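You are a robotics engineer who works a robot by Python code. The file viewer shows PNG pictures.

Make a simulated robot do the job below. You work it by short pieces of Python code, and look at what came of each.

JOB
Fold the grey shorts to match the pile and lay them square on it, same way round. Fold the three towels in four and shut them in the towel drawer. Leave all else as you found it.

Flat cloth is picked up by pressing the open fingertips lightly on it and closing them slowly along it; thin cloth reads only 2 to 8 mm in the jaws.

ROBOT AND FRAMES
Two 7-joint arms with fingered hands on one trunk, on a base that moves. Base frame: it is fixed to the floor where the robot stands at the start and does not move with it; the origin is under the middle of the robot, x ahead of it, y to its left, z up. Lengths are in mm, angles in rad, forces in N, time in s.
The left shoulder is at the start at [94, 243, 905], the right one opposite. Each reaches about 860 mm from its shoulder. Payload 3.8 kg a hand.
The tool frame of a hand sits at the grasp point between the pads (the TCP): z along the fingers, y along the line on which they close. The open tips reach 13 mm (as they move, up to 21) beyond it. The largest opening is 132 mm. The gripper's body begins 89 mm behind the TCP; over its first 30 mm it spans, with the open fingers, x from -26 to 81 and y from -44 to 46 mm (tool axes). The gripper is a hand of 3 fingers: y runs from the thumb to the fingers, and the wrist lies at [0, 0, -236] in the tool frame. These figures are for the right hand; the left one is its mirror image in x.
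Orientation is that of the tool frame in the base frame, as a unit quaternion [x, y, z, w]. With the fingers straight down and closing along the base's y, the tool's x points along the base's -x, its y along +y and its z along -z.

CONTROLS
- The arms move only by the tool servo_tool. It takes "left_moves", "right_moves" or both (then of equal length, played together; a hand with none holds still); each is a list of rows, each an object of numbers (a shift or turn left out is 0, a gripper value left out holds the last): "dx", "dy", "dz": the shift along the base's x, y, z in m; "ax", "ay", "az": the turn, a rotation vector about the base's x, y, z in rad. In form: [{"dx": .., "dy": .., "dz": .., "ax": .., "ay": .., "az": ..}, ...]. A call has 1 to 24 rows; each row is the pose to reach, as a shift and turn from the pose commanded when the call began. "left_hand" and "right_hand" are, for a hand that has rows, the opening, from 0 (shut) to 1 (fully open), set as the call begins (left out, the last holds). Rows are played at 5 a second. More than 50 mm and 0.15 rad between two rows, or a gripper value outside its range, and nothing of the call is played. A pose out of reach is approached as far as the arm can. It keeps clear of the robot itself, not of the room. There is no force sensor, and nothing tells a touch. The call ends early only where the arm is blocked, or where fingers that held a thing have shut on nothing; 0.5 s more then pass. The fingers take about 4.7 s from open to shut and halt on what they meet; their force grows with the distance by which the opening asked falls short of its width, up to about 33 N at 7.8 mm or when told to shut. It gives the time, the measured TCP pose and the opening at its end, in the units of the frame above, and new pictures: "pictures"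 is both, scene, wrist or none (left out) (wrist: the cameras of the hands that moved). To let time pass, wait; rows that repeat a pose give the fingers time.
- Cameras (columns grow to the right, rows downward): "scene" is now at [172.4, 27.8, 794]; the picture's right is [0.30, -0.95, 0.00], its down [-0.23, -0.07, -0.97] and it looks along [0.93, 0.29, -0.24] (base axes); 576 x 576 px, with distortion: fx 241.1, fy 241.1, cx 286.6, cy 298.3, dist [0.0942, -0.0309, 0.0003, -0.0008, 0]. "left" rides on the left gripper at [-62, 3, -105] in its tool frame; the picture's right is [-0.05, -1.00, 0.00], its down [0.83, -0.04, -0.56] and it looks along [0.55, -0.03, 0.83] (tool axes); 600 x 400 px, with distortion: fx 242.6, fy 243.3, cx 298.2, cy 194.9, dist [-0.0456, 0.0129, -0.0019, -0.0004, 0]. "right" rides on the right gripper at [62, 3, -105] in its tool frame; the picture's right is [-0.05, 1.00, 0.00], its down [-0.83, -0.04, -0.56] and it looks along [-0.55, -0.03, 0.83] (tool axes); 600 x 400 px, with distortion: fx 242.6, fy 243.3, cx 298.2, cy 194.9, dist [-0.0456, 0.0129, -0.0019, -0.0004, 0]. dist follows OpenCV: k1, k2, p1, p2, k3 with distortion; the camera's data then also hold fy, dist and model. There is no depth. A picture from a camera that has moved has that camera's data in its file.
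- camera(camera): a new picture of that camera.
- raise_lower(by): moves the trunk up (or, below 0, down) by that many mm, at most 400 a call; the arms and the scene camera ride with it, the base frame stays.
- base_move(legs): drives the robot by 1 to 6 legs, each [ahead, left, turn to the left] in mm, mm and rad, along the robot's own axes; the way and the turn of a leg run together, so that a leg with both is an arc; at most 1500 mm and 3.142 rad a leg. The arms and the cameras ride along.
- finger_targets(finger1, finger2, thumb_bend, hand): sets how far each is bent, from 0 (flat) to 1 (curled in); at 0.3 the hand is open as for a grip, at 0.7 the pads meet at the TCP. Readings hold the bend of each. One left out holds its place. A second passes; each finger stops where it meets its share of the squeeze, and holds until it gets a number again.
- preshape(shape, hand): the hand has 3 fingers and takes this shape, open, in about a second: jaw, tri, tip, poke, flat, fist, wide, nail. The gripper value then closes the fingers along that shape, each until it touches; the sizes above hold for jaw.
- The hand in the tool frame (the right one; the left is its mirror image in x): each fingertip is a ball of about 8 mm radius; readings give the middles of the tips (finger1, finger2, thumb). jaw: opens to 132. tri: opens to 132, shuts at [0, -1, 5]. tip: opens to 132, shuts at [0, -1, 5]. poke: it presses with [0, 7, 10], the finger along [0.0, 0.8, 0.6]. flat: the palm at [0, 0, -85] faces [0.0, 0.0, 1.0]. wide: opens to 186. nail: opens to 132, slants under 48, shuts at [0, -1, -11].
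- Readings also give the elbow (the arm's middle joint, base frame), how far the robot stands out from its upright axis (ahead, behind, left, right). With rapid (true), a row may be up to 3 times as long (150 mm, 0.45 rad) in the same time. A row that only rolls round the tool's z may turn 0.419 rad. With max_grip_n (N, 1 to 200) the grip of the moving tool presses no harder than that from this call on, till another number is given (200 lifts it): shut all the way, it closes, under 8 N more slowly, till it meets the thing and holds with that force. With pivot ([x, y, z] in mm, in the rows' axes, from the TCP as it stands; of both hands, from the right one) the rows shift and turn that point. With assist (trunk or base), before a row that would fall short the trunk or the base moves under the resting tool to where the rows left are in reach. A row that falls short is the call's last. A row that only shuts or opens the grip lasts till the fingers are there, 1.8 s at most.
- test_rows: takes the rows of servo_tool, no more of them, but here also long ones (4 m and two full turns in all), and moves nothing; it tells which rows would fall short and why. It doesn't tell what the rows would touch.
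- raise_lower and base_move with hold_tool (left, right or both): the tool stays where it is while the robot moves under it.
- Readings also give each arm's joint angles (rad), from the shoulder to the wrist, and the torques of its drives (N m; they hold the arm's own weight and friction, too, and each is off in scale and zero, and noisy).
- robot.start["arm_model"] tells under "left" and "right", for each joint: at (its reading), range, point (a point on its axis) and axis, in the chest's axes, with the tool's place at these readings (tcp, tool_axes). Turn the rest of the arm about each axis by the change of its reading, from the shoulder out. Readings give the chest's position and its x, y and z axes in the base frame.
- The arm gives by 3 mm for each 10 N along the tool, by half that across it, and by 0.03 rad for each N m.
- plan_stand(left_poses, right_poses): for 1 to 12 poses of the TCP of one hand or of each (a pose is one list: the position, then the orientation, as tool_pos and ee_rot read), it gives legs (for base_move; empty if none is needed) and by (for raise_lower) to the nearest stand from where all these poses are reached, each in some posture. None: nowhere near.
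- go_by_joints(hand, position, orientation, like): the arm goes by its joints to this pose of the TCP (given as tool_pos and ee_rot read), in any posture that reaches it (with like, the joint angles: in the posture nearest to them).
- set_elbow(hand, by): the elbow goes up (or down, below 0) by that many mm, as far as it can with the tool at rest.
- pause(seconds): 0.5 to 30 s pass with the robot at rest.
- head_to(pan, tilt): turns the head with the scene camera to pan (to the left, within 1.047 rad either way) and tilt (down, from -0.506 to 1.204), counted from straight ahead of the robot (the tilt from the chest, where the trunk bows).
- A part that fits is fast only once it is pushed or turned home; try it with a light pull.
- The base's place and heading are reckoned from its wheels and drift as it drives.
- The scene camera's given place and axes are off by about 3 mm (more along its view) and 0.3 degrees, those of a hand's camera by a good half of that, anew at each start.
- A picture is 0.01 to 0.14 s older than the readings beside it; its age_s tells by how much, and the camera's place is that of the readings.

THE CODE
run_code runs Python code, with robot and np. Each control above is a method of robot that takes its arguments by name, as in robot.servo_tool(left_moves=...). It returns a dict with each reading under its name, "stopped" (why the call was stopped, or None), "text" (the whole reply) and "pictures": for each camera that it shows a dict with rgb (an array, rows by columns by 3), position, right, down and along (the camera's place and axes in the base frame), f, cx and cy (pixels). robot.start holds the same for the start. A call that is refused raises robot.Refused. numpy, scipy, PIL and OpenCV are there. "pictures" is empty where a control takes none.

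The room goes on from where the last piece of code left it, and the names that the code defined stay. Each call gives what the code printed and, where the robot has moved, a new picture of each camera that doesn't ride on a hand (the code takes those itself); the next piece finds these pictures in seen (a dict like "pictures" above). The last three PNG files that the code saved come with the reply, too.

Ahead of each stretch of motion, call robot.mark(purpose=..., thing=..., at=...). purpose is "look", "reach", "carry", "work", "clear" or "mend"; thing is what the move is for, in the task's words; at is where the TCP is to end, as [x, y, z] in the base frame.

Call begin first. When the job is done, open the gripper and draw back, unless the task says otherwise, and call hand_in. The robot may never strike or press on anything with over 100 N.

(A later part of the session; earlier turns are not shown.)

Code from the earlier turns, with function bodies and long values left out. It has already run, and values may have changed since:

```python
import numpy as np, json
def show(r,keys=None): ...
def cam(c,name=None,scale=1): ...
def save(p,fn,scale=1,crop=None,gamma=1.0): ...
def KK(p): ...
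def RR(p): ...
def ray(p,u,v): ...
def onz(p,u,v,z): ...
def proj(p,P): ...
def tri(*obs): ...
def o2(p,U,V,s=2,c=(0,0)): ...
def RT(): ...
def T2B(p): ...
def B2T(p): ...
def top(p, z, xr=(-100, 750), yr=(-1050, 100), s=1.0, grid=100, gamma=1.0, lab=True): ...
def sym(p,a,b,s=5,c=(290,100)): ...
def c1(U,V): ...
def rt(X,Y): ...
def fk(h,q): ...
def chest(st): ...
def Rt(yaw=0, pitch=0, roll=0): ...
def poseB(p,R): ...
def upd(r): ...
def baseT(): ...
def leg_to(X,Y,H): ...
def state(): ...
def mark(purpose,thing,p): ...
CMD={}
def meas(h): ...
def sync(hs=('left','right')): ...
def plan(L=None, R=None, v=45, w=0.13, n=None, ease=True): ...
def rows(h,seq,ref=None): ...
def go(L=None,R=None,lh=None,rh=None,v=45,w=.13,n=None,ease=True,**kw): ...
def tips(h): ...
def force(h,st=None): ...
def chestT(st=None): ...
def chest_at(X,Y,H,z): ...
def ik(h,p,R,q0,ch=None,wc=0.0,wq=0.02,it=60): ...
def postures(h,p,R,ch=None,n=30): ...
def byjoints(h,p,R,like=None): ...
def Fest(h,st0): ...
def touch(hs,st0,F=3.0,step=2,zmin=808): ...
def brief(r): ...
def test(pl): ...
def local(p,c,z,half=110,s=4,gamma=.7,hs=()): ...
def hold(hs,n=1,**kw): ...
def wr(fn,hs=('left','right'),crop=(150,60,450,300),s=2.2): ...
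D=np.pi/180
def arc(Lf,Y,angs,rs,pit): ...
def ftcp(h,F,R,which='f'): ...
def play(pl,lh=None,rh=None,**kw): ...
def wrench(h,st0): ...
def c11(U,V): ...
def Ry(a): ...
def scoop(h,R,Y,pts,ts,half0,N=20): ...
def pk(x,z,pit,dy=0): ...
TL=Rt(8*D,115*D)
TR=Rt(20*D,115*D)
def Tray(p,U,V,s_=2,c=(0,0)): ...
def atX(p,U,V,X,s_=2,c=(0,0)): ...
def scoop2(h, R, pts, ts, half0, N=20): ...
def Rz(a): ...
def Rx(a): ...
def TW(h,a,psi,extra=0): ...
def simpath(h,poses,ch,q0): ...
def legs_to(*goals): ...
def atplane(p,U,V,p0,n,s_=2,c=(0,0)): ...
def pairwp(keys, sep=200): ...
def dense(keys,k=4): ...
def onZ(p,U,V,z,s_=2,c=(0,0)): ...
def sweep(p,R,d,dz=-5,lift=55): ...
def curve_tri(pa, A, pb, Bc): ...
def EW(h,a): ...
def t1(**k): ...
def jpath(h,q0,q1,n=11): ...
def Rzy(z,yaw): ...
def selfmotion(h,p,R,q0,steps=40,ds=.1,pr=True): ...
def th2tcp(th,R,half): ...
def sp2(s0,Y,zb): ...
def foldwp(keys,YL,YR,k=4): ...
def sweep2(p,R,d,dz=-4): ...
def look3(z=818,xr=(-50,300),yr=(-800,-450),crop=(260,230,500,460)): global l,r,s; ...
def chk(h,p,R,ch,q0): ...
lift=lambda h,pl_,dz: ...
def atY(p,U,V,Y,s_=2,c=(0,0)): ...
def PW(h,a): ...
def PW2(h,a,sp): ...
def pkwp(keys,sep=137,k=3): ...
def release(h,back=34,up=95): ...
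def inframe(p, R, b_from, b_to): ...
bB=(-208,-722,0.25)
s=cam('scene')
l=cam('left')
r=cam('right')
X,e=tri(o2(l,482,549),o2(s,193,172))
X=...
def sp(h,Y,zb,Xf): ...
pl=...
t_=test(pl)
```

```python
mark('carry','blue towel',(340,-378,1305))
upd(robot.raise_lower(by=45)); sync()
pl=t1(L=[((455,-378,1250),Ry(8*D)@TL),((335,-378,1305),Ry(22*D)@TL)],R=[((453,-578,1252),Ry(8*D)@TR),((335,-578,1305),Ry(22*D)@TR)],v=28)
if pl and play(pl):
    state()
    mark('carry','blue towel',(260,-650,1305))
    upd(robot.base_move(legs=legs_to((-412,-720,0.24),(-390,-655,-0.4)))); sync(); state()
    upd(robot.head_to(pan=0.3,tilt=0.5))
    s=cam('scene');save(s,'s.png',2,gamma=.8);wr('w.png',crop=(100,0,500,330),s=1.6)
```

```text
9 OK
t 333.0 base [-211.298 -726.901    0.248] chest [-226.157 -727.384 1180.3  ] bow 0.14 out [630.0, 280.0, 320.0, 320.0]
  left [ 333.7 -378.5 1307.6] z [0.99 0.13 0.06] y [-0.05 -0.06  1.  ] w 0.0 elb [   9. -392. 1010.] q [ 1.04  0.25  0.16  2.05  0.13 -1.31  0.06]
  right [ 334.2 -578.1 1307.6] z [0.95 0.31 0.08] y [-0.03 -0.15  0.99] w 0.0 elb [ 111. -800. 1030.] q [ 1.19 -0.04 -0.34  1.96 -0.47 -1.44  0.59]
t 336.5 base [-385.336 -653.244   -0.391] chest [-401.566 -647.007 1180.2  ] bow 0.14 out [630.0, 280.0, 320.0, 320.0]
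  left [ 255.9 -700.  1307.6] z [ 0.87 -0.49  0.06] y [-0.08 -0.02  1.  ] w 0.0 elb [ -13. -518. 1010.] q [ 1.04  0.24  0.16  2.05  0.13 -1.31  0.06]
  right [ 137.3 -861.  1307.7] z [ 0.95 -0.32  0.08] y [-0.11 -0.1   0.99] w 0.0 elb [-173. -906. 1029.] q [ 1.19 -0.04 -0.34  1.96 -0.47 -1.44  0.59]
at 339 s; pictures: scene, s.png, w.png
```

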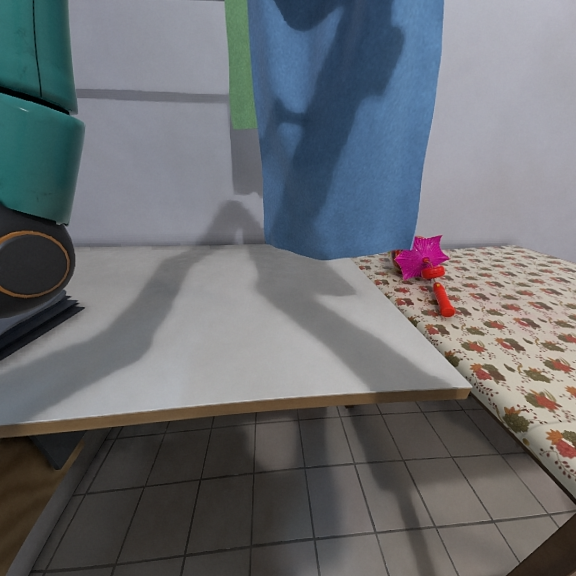

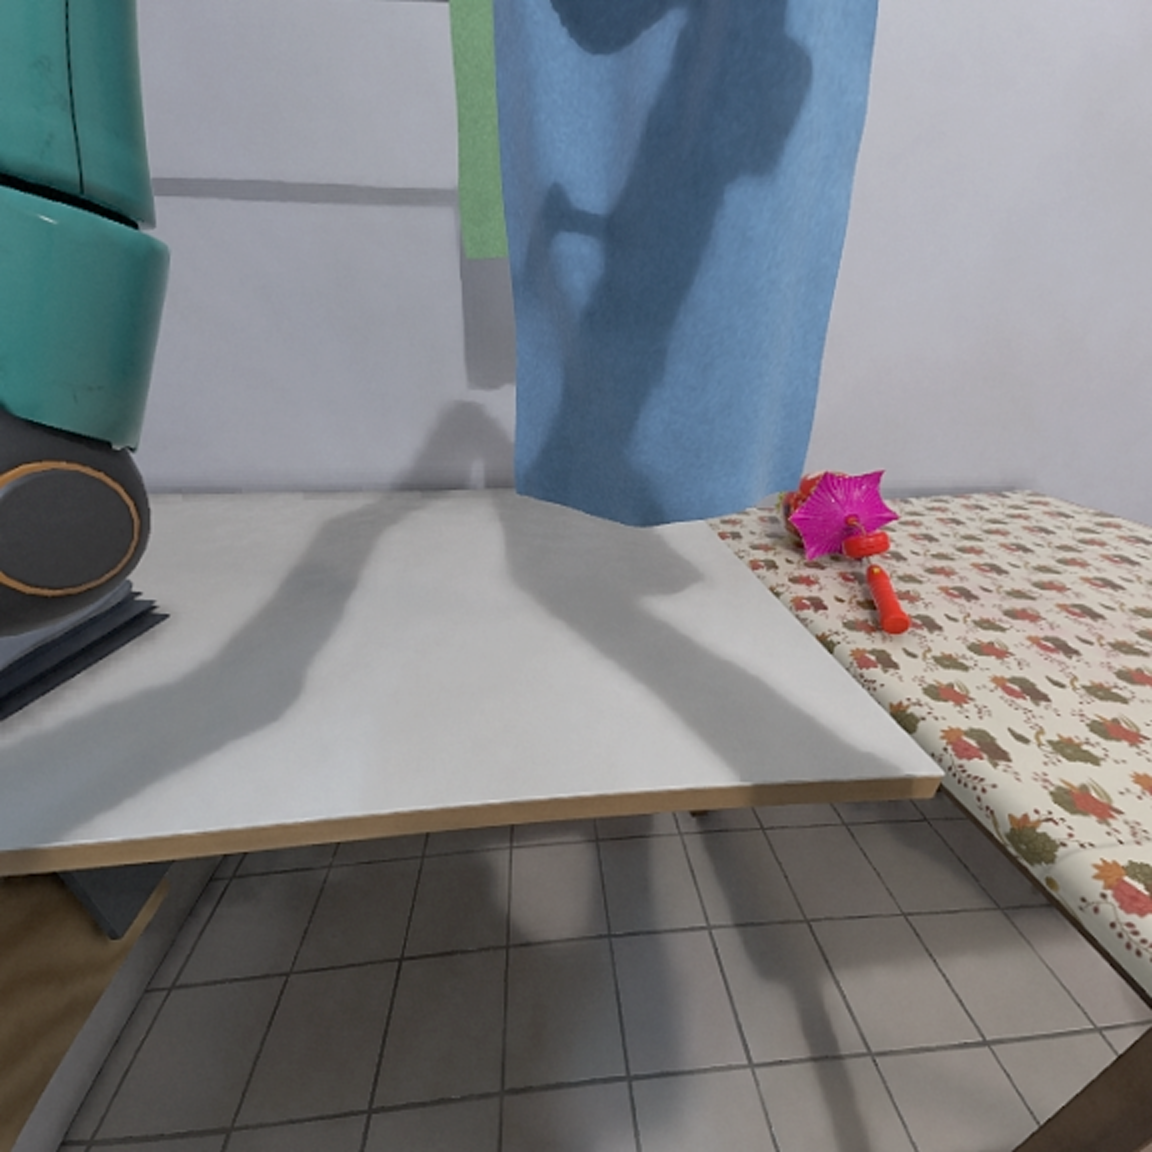

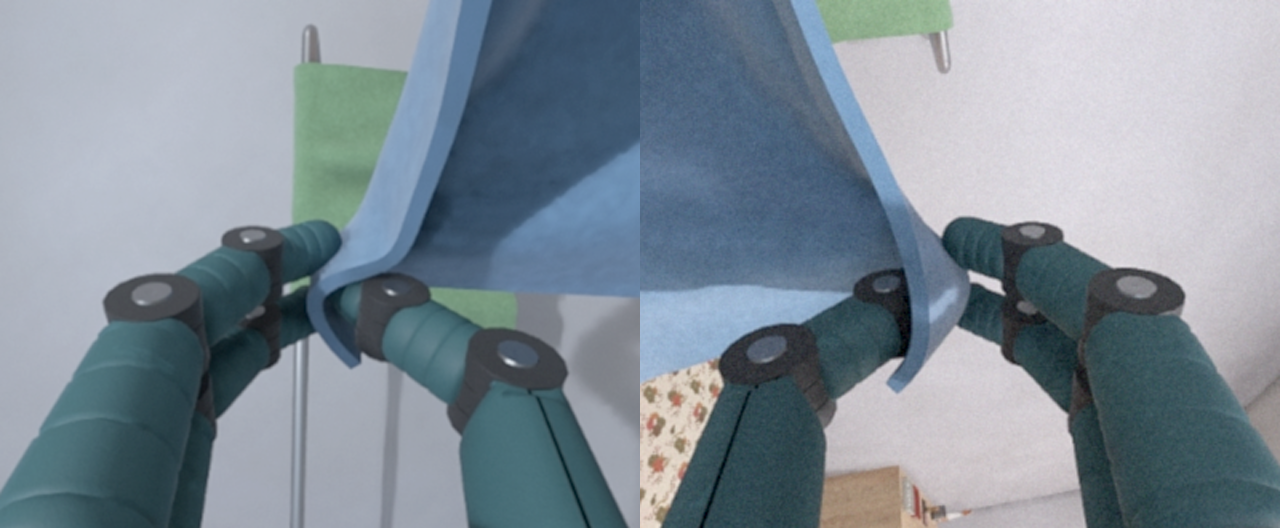

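```python
def pairwp(keys,sep=200):
    # keys: (cx,cy,z,psi_deg,aL,aR,dzR,dyR)
    L=[];R=[]
    for cx,cy,z,psi,aL,aR,dz,dy in keys:
        u=Rz(psi*D)@[0,1,0];c=np.array([cx,cy,z],float)
        L.append((c+u*sep/2,TW('left',aL,psi)));R.append((c-u*sep/2+[0,dy,dz],TW('right',aR,psi)))
    return L,R
print('edge',[onZ(s,U,V,800).round() for U,V in((10,850),(500,803),(940,778))])
c0=(CMD['left'][0]+CMD['right'][0])/2;d=CMD['left'][0]-CMD['right'][0];psi0=np.degrees(np.arctan2(-d[0],d[1]));print(c0,psi0)
y0=-600;XC=122
kA=[(*c0,psi0,22,22,0,0),(165,-690,1248,-55,62,72,-8,0),(XC,y0,1215,-90,95,120,-11,0)]
kD=[(XC,y0-55,1196,-90,94,120,-11,0),(XC,y0-115,1150,-90,91,121,-11,0),(XC,y0-175,1080,-90,88,122,-11,0),(XC,y0-215,1015,-90,86,123,-11,0)]
kE=[(XC,y0-215,975,-90,87,123,-11,0),(XC,y0-160,905,-90,92,121,-8,-5),(XC,y0-75,832,-90,100,118,0,-11),(XC,y0-15,840,-90,100,118,0,-11)]
L,R=pairwp(dense(kA+kD+kE))
if t1(L=L,R=R):
    L,R=pairwp(dense(kA));pl=plan(L,R,v=30,w=.11)
    mark('carry','blue towel',L[-1][0])
    print(play(pl));state()
    s=cam('scene');save(s,'s.png',2,gamma=.8);wr('w.png',crop=(0,0,600,400),s=1.5)
```

```text
edge [array([  17., -403.,  800.]), array([  16., -674.,  800.]), array([  15., -964.,  800.])]
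[ 196.585 -780.517 1307.65 ] -36.37213836613231
30 OK
True
t 348.6 base [-385.336 -653.244   -0.391] chest [-401.439 -647.068 1180.5  ] bow 0.14 out [570.0, 280.0, 520.0, 310.0]
  left [ 222.5 -600.  1214.7] z [ 0.13 -0.34 -0.93] y [-0.06 -0.94  0.34] w 0.0 elb [  34. -352. 1243.] q [ 1.55  1.09 -0.54  1.31  1.57 -1.92 -0.61]
  right [  22.8 -599.8 1203.5] z [ 0.31  0.06 -0.95] y [-0.15 -0.98 -0.11] w 0.0 elb [-187. -878. 1392.] q [ 2.37  0.29 -1.31  1.3   1.93 -1.45  2.92]
at 350 s; pictures: scene, s.png, w.png
```

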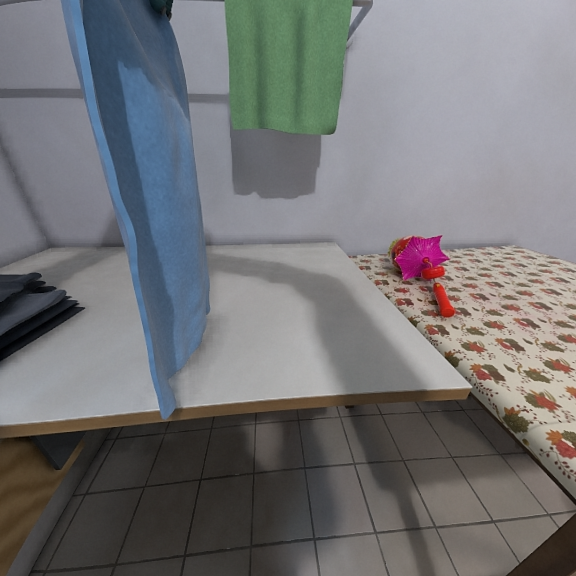

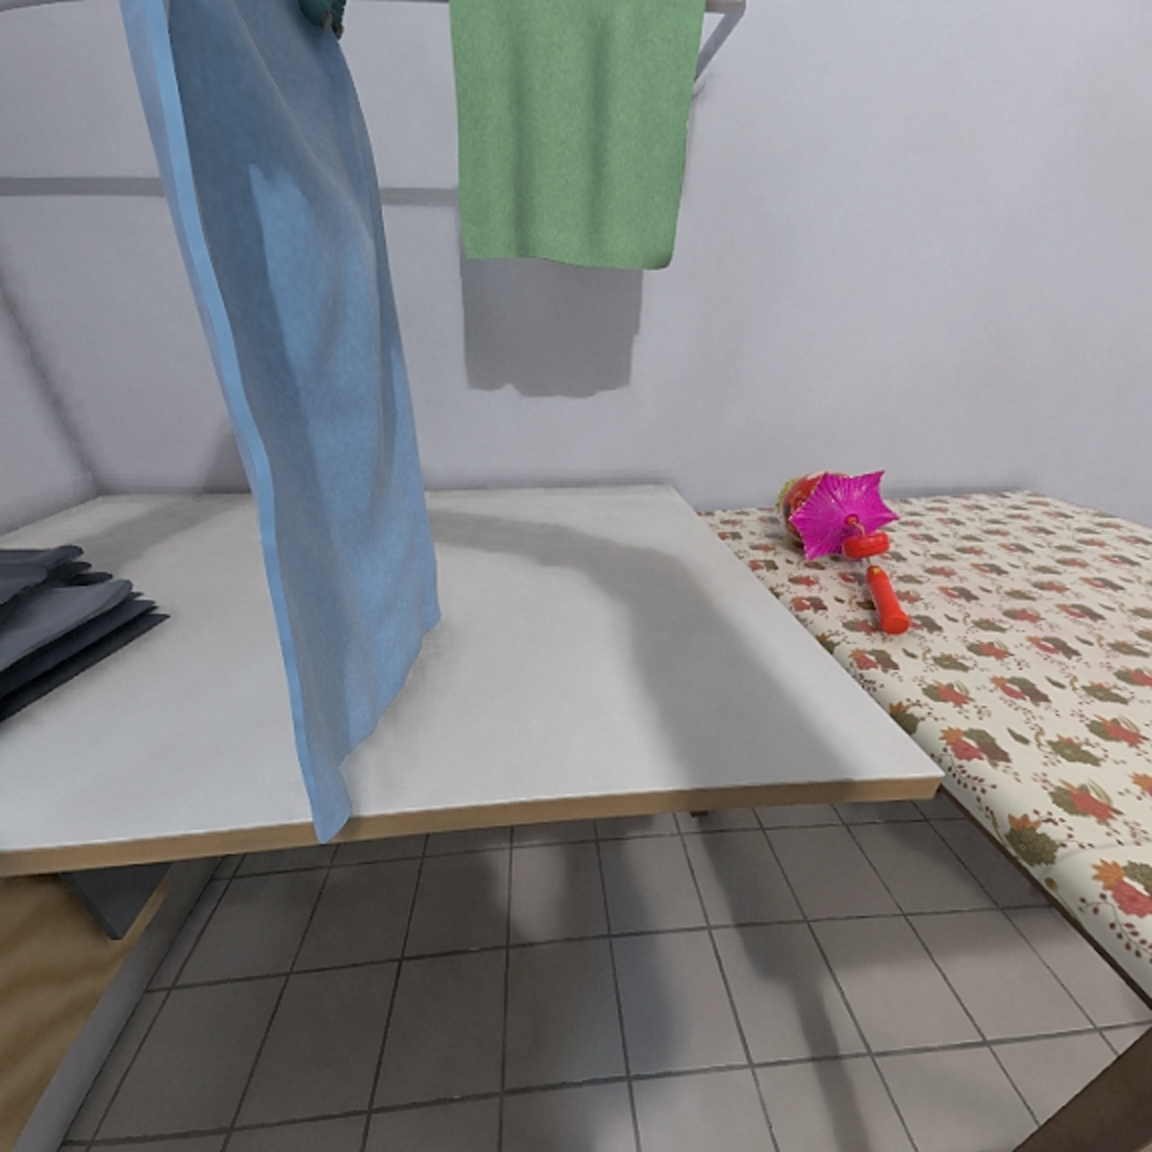

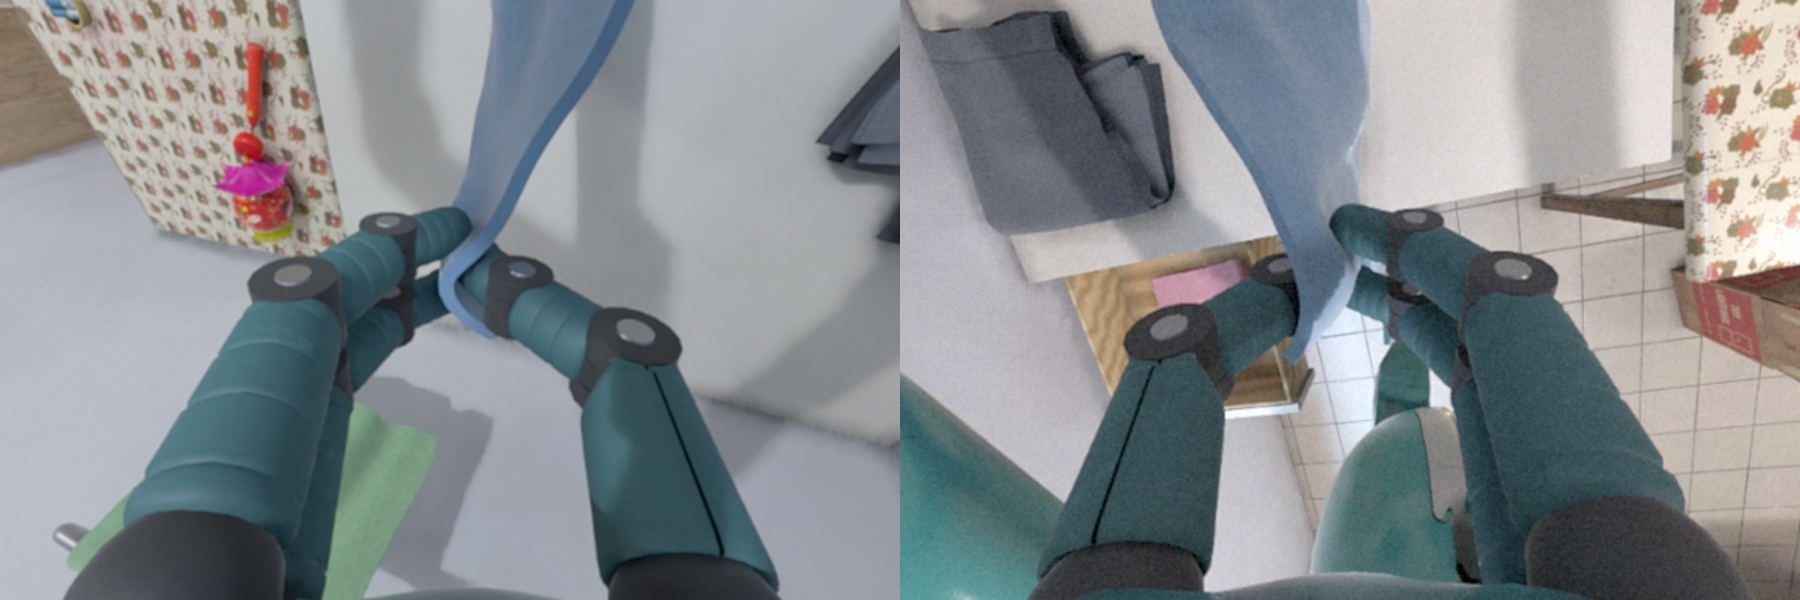

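```python
for z in(800,810,820): print(z,[onZ(s,U,V,z).round() for U,V in((440,620),(324,843))])
L,R=pairwp(dense([kA[-1]]+kD));pl=t1(L=L,R=R,v=25)
if pl:
    mark('work','blue towel',L[-1][0])
    print(play(pl));state()
    look3(z=803,xr=(-80,320),yr=(-920,-520),crop=(170,250,430,500))
```

```text
800 [array([ 247., -601.,  800.]), array([   1., -574.,  800.])]
810 [array([ 231., -605.,  810.]), array([  -6., -579.,  810.])]
820 [array([ 214., -609.,  820.]), array([ -14., -584.,  820.])]
14 OK
True
t 355.2 base [-385.336 -653.244   -0.391] chest [-400.741 -647.25  1179.7  ] bow 0.15 out [660.0, 280.0, 440.0, 400.0]
  left [ 221.8 -815.3 1015.5] z [ 0.12 -0.48 -0.87] y [-0.06 -0.88  0.48] w 0.0 elb [  49. -448. 1147.] q [ 1.4   0.72 -0.82  1.29  1.39 -1.33 -0.44]
  right [  22.1 -815.6 1004.2] z [ 0.31  0.11 -0.94] y [-0.15 -0.98 -0.16] w 0.0 elb [ -215. -1083.  1292.] q [ 1.91  0.81 -1.55  1.93  1.56 -1.09  2.91]
at 356 s; pictures: scene, s.png, w.png, t.png
```

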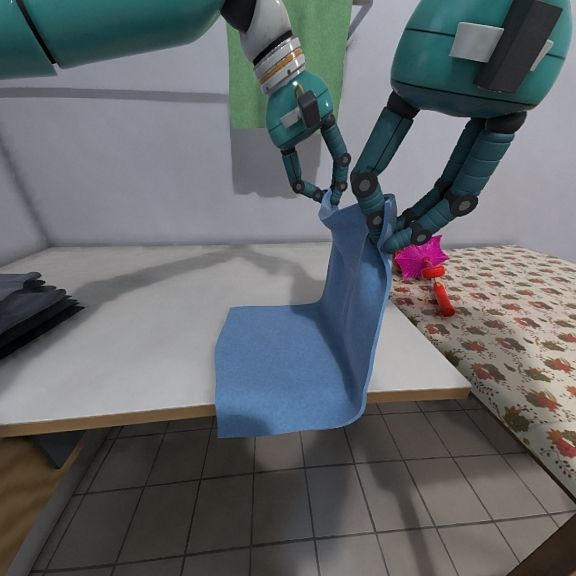

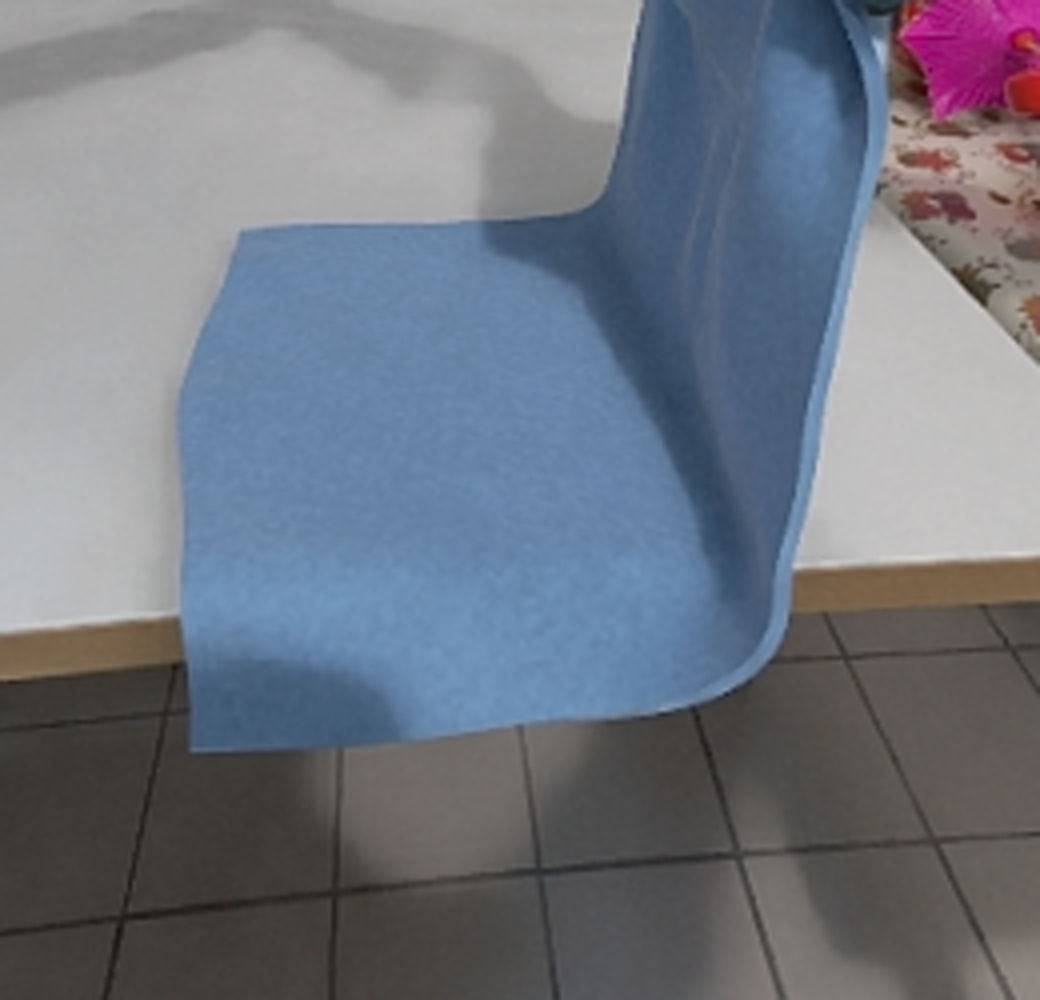

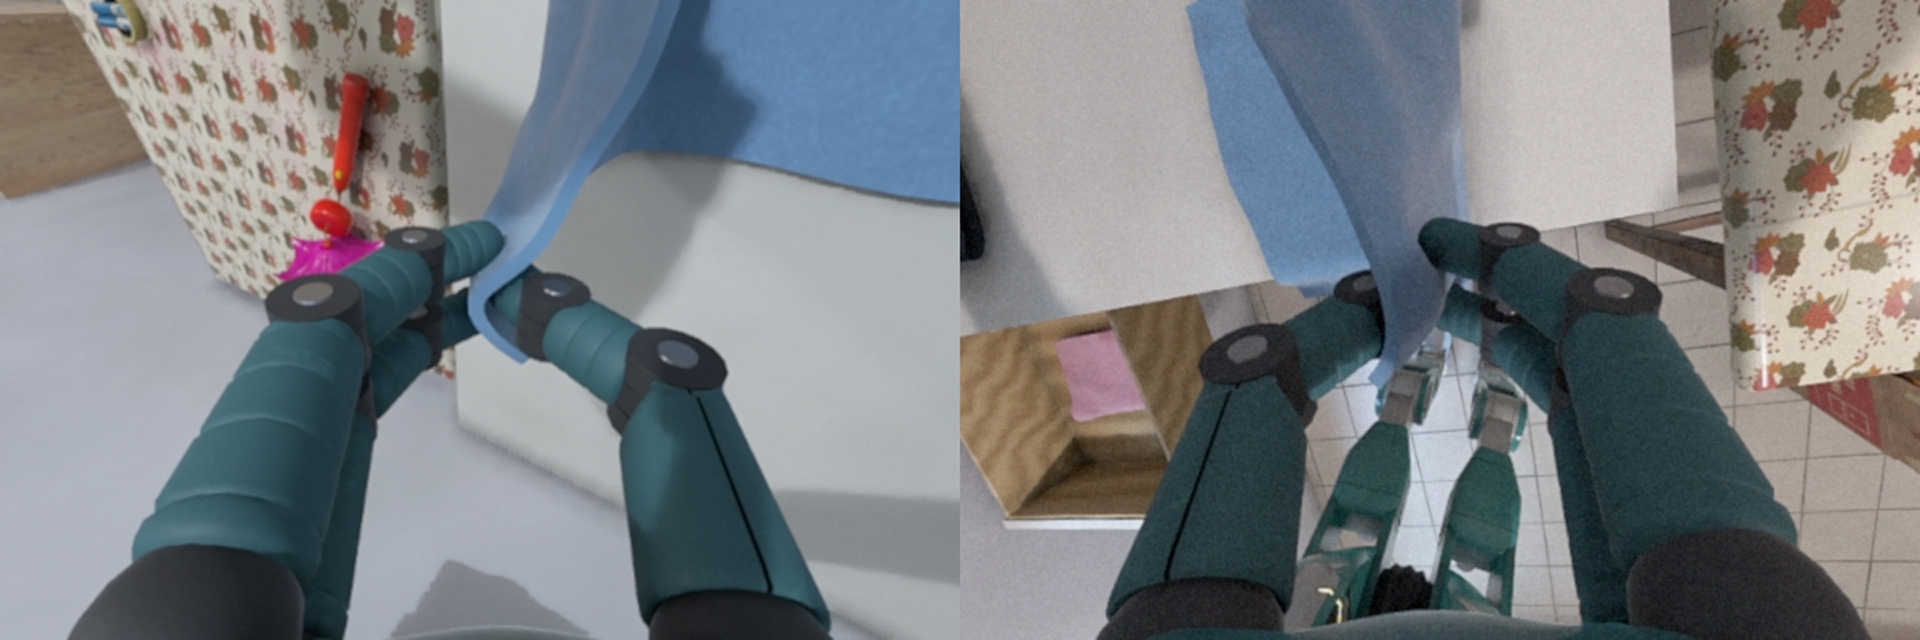

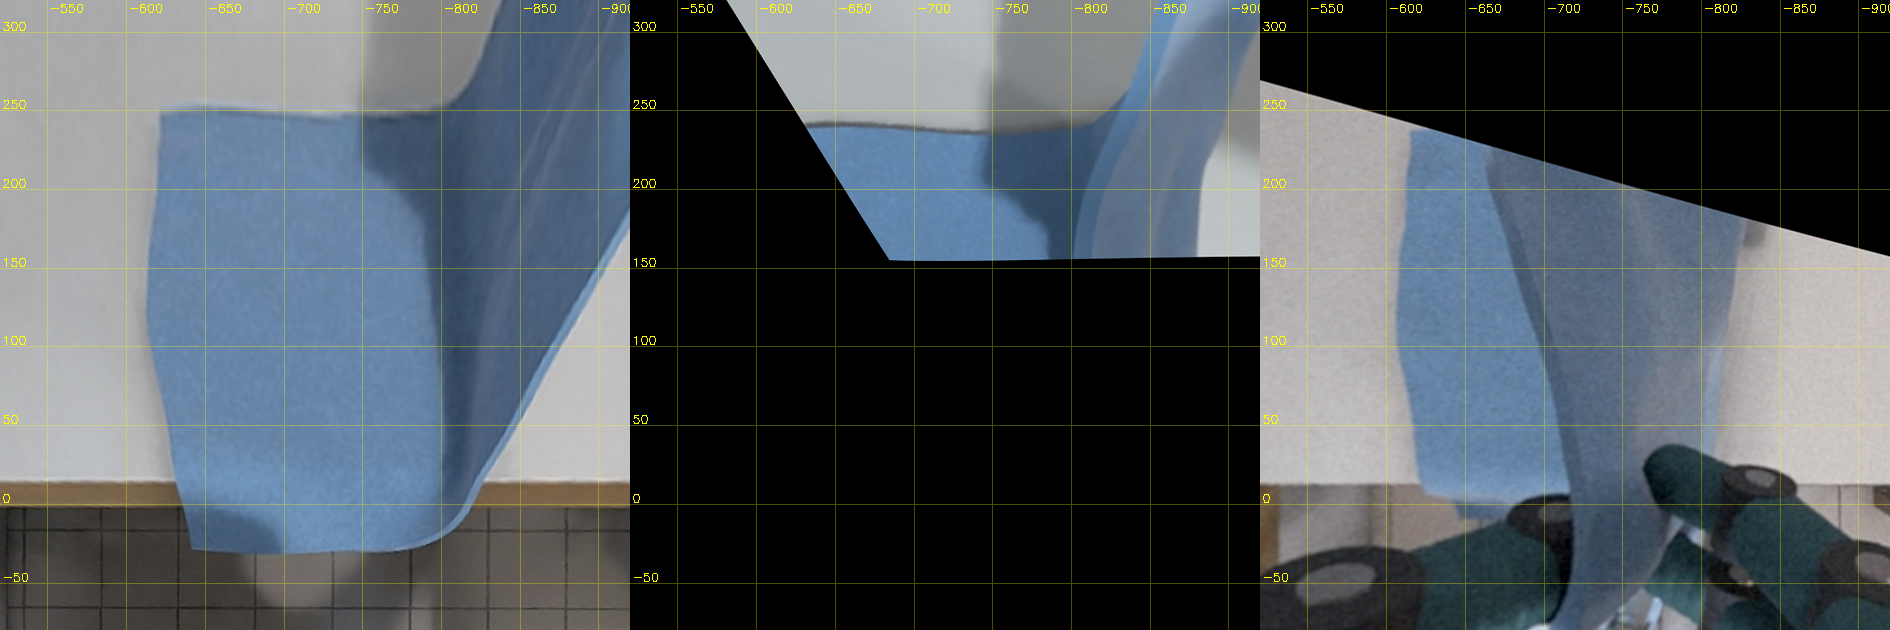

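```python
kE=[kD[-1],(118,-802,975,-90,87,123,-11,0),(114,-738,905,-90,92,121,-8,-5),(114,-686,855,-90,98,119,-3,-12),(114,-658,832,-90,100,118,0,-14)]
L,R=pairwp(dense(kE));pl=t1(L=L,R=R,v=22)
if pl:
    mark('work','blue towel',L[-1][0])
    print(play(pl));state()
    look3(z=806,xr=(-80,320),yr=(-920,-520),crop=(170,250,430,500))
```

```text
13 OK
True
t 358.8 base [-385.336 -653.244   -0.391] chest [-401.09  -647.159 1180.1  ] bow 0.14 out [590.0, 280.0, 510.0, 310.0]
  left [ 214.3 -658.4  832.2] z [ 0.12 -0.26 -0.96] y [-0.06 -0.96  0.26] w 0.0 elb [  19. -349. 1083.] q [ 1.05  0.92 -0.93  1.46  1.27 -1.23 -0.54]
  right [  14.1 -672.   831.5] z [ 0.31  0.03 -0.95] y [-0.15 -0.99 -0.08] w 0.0 elb [-169. -957. 1052.] q [ 1.3   0.18 -1.27  1.66  0.84 -1.51  3.01]
at 359 s; pictures: scene, s.png, w.png, t.png
```

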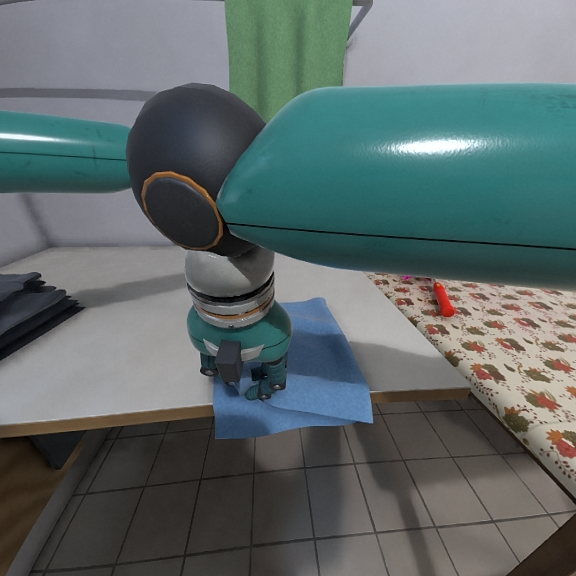

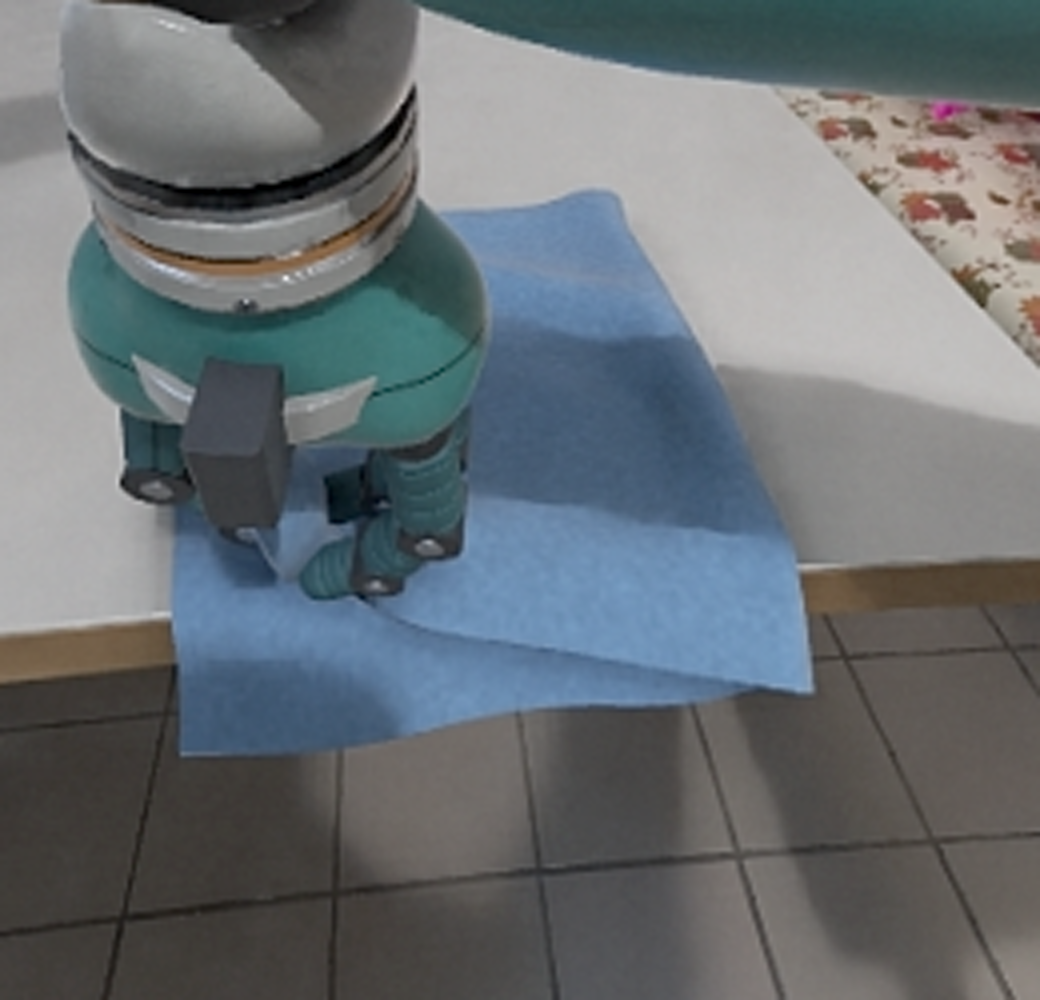

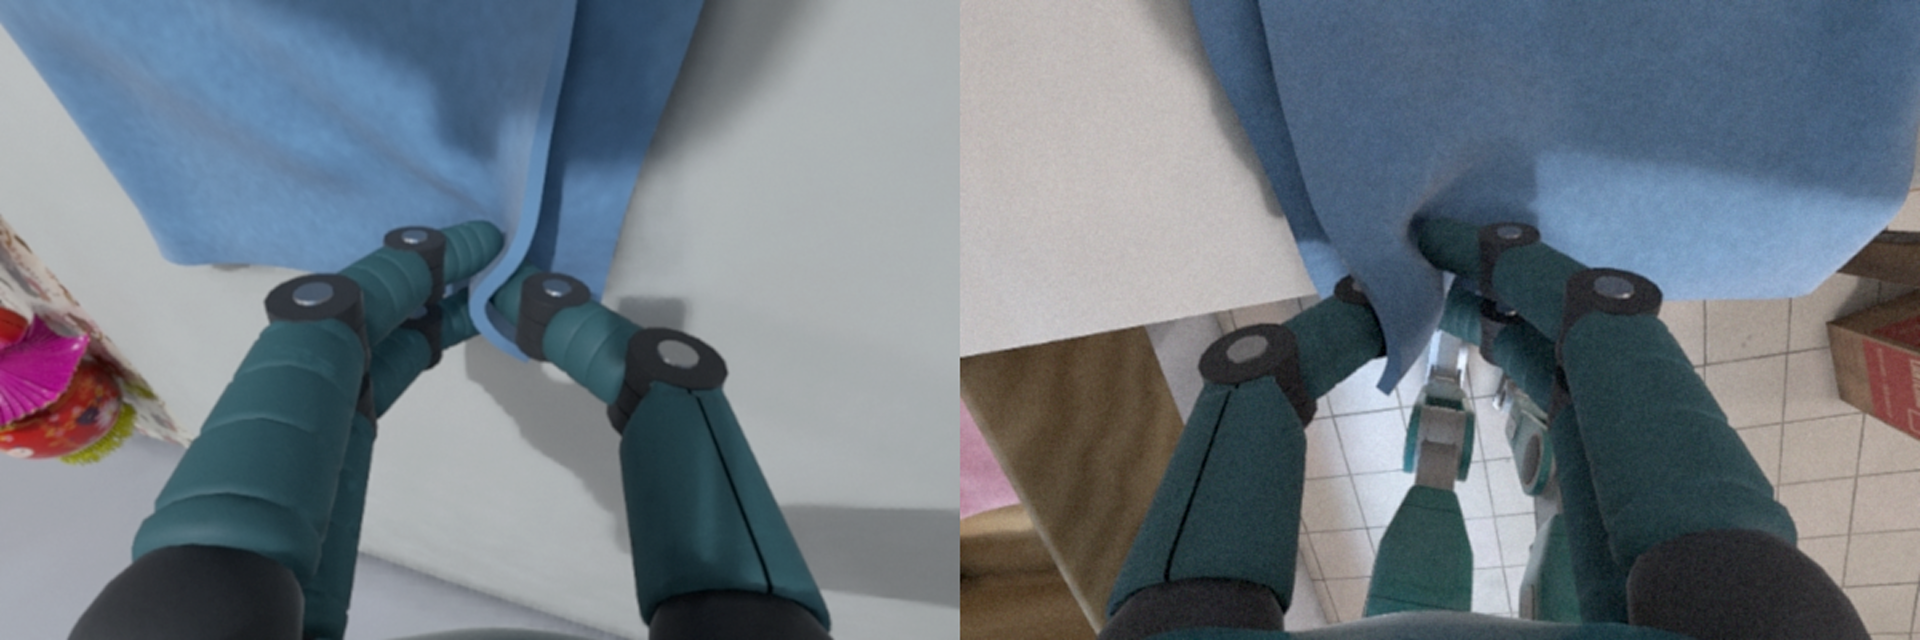

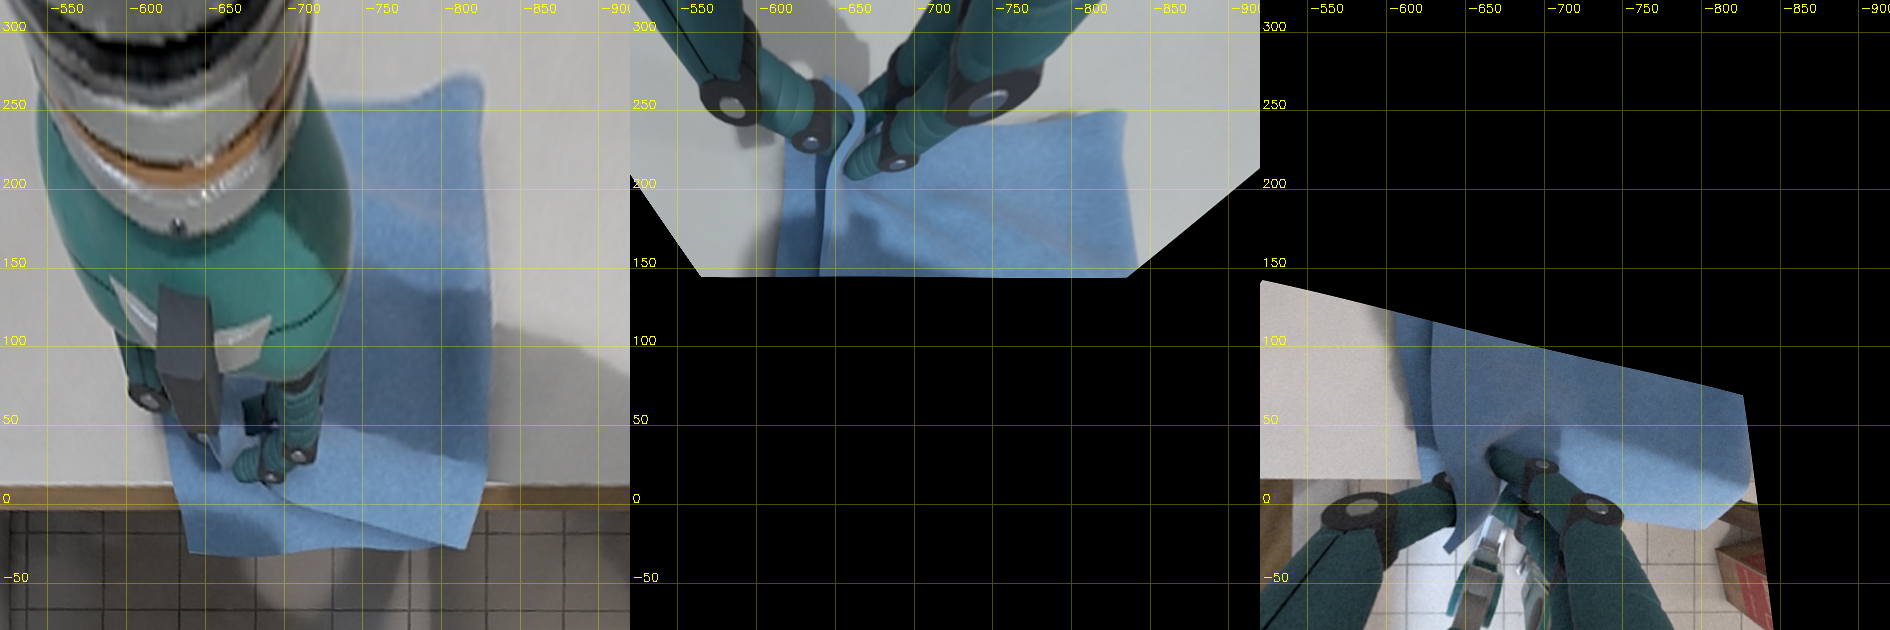

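```python
pL,pR=CMD['left'][0]+[1,3,0],CMD['right'][0]+[-15,5,-3];RL,RR_=CMD['left'][1],CMD['right'][1]
pa=plan(L=[(pL,RL)],R=[(pR,RR_)],n=2)
pl={'left':sweep(pL,RL,(0,1,0)),'right':sweep(pR,RR_,(0,1,0),dz=-3,lift=58)}
t_=test({h:pa[h]+pl[h] for h in pa})
if 'every row' in t_['text']:
    play(pa)
    mark('clear','blue towel',pl['left'][-1][0])
    print(play(pl,lh=.3,rh=.3));state()
    look3(z=808,xr=(-80,320),yr=(-920,-520),crop=(170,250,430,500))
else: print(t_['text'])
```

```text
12 rows: every row is in reach
True
t 362.7 base [-385.336 -653.244   -0.391] chest [-401.058 -647.254 1180.2  ] bow 0.14 out [570.0, 280.0, 560.0, 320.0]
  left [ 215.1 -591.2  886.6] z [ 0.12 -0.26 -0.96] y [-0.06 -0.96  0.26] w 40.7 elb [   6. -291. 1118.] q [ 1.01  1.13 -0.84  1.6   1.4  -1.28 -0.6 ]
  right [  -1.1 -603.2  886.8] z [ 0.31  0.03 -0.95] y [-0.15 -0.99 -0.08] w 40.5 elb [-177. -876. 1020.] q [ 1.2  -0.09 -1.04  1.6   0.65 -1.81  2.92]
at 363 s; pictures: scene, s.png, w.png, t.png
```

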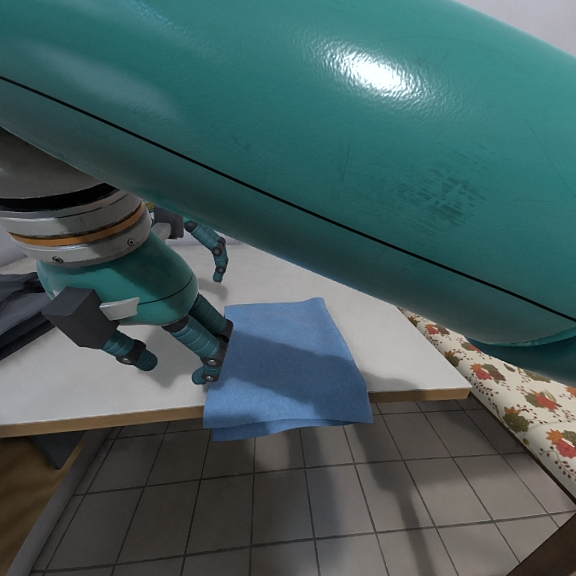

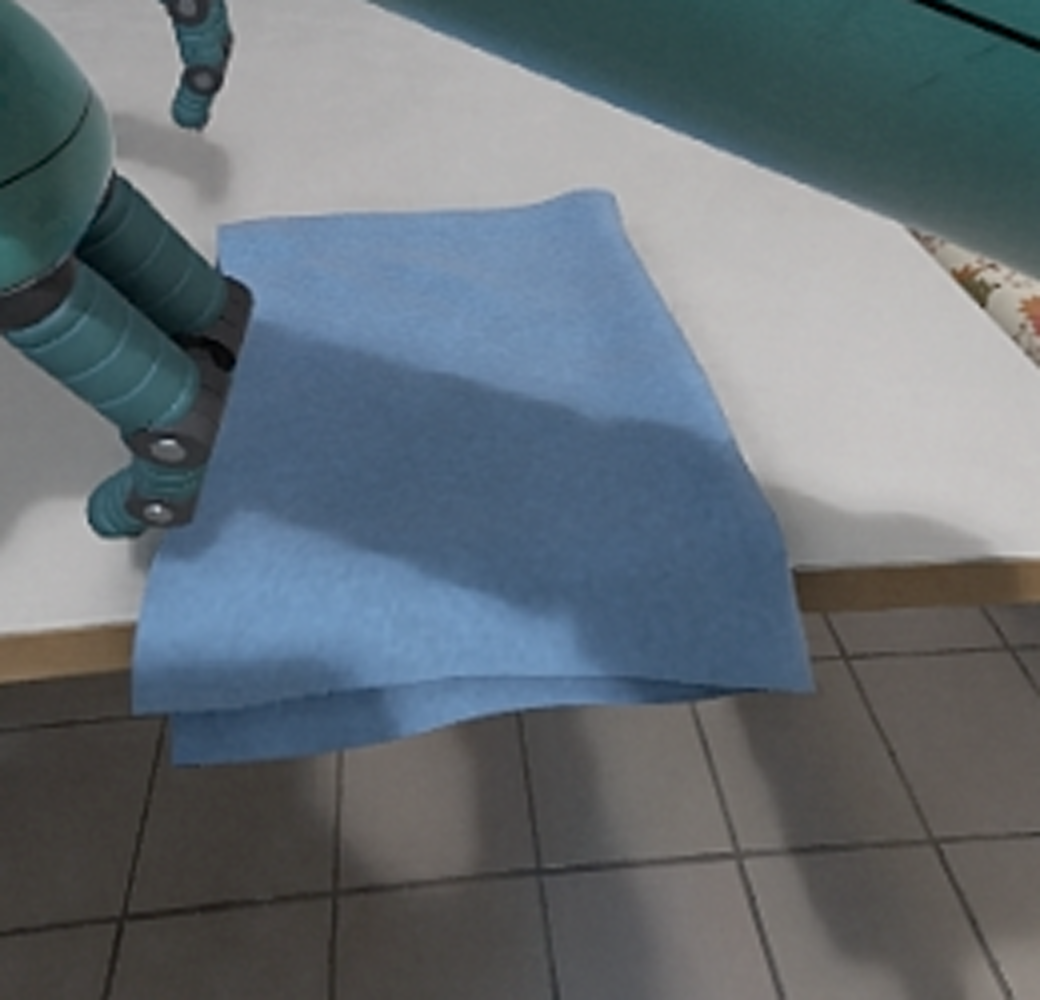

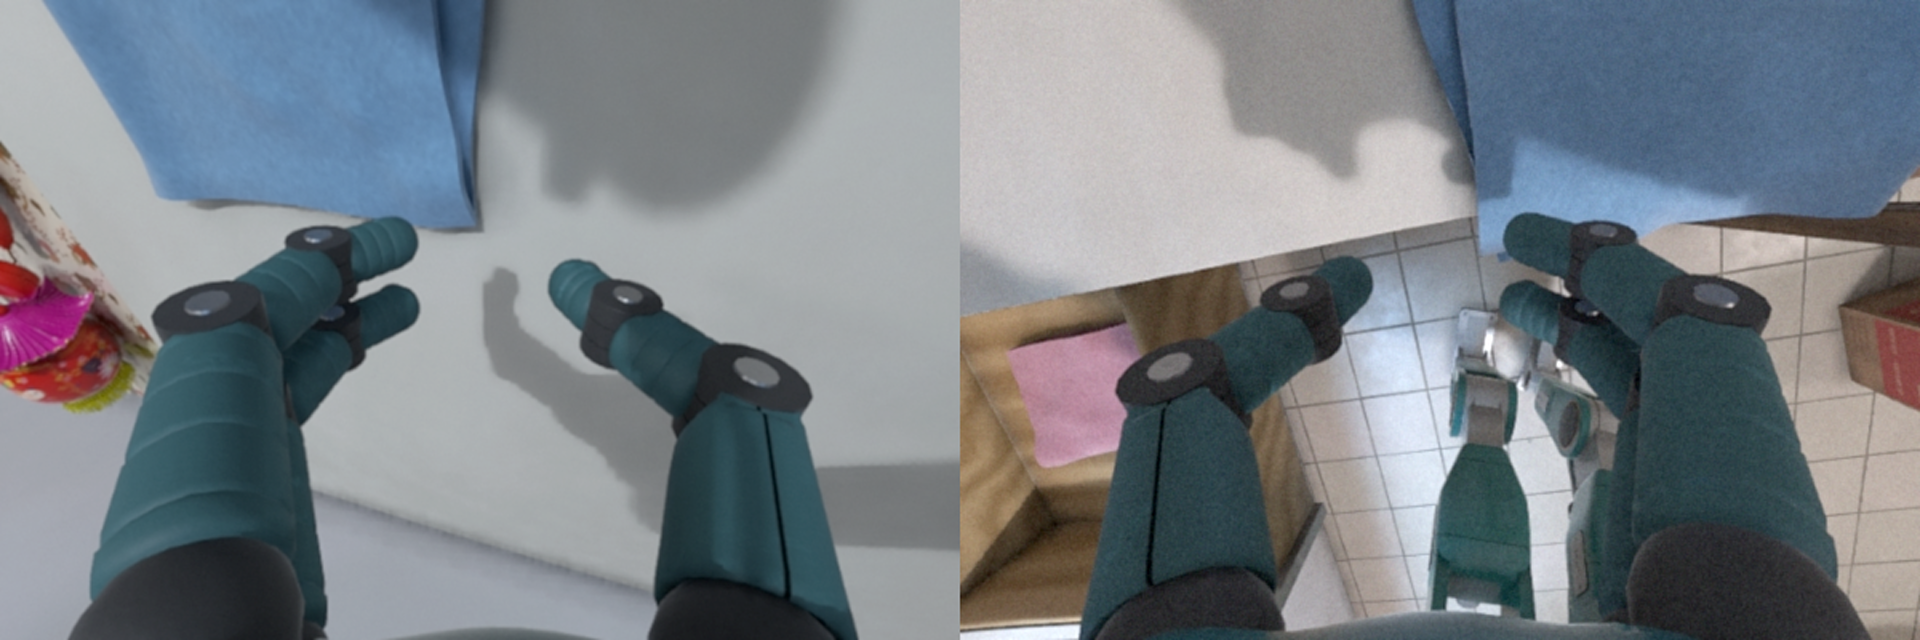

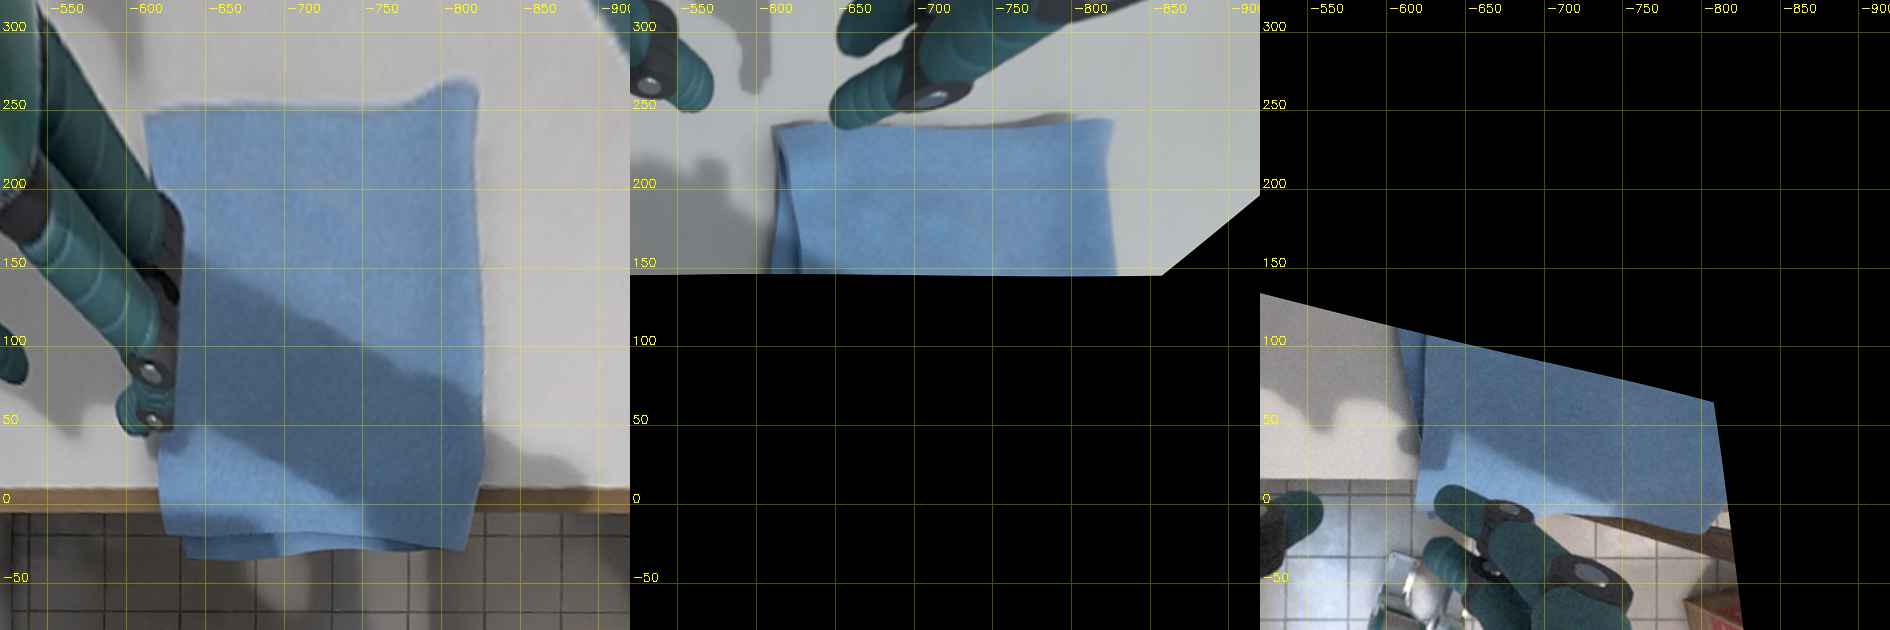

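```python
mark('reach','blue towel',(-80,-635,805))
upd(robot.base_move(legs=legs_to((-398,-722,0.0)))); sync(); state()
EL=Rt(-16*D,100*D);ER=Rt(16*D,100*D)
pre={'left':np.array([-78,-632,808.]),'right':np.array([-78,-812,808.])}
pl=t1(L=[((80,-520,900),EW('left',77)),((-30,-590,858),EW('left',42)),(pre['left'],EL)],R=[((-40,-680,890),EW('right',80)),((-60,-780,850),EW('right',42)),(pre['right'],ER)])
if pl:
    print(play(pl,lh=.65,rh=.65));state()
    s=cam('scene');l=cam('left');r=cam('right');save(l,'l.png',2,gamma=.8);save(r,'r.png',2,gamma=.8);save(s,'s.png',2,gamma=.8)
```

```text
t 364.4 base [-402.805 -719.599   -0.001] chest [-414.163 -719.19  1180.1  ] bow 0.14 out [570.0, 280.0, 560.0, 320.0]
  left [ 134.2 -432.8  886.8] z [ 0.21 -0.19 -0.96] y [ 0.31 -0.91  0.26] w 40.5 elb [-175. -235. 1117.] q [ 1.01  1.13 -0.84  1.6   1.4  -1.28 -0.6 ]
  right [ -61.1 -526.2  886.7] z [ 0.28  0.14 -0.95] y [ 0.24 -0.97 -0.08] w 40.5 elb [-121. -845. 1020.] q [ 1.21 -0.09 -1.04  1.6   0.65 -1.81  2.92]
22 OK
True
t 369.2 base [-402.962 -719.759   -0.001] chest [-414.948 -719.673 1180.   ] bow 0.14 out [350.0, 280.0, 480.0, 470.0]
  left [ -78.4 -632.1  807.8] z [ 0.95 -0.27  0.17] y [-0.17  0.04  0.98] w 84.2 elb [-410. -320.  894.] q [ 0.04  0.59 -1.14  1.81 -1.88 -1.02  2.1 ]
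  right [ -79.  -812.4  807.7] z [0.95 0.27 0.17] y [-0.17 -0.05  0.98] w 83.0 elb [ -227. -1109.   937.] q [ 0.67  0.63 -1.93  1.81 -1.39 -1.72  2.07]
at 369 s; pictures: scene, l.png, r.png, s.png
```

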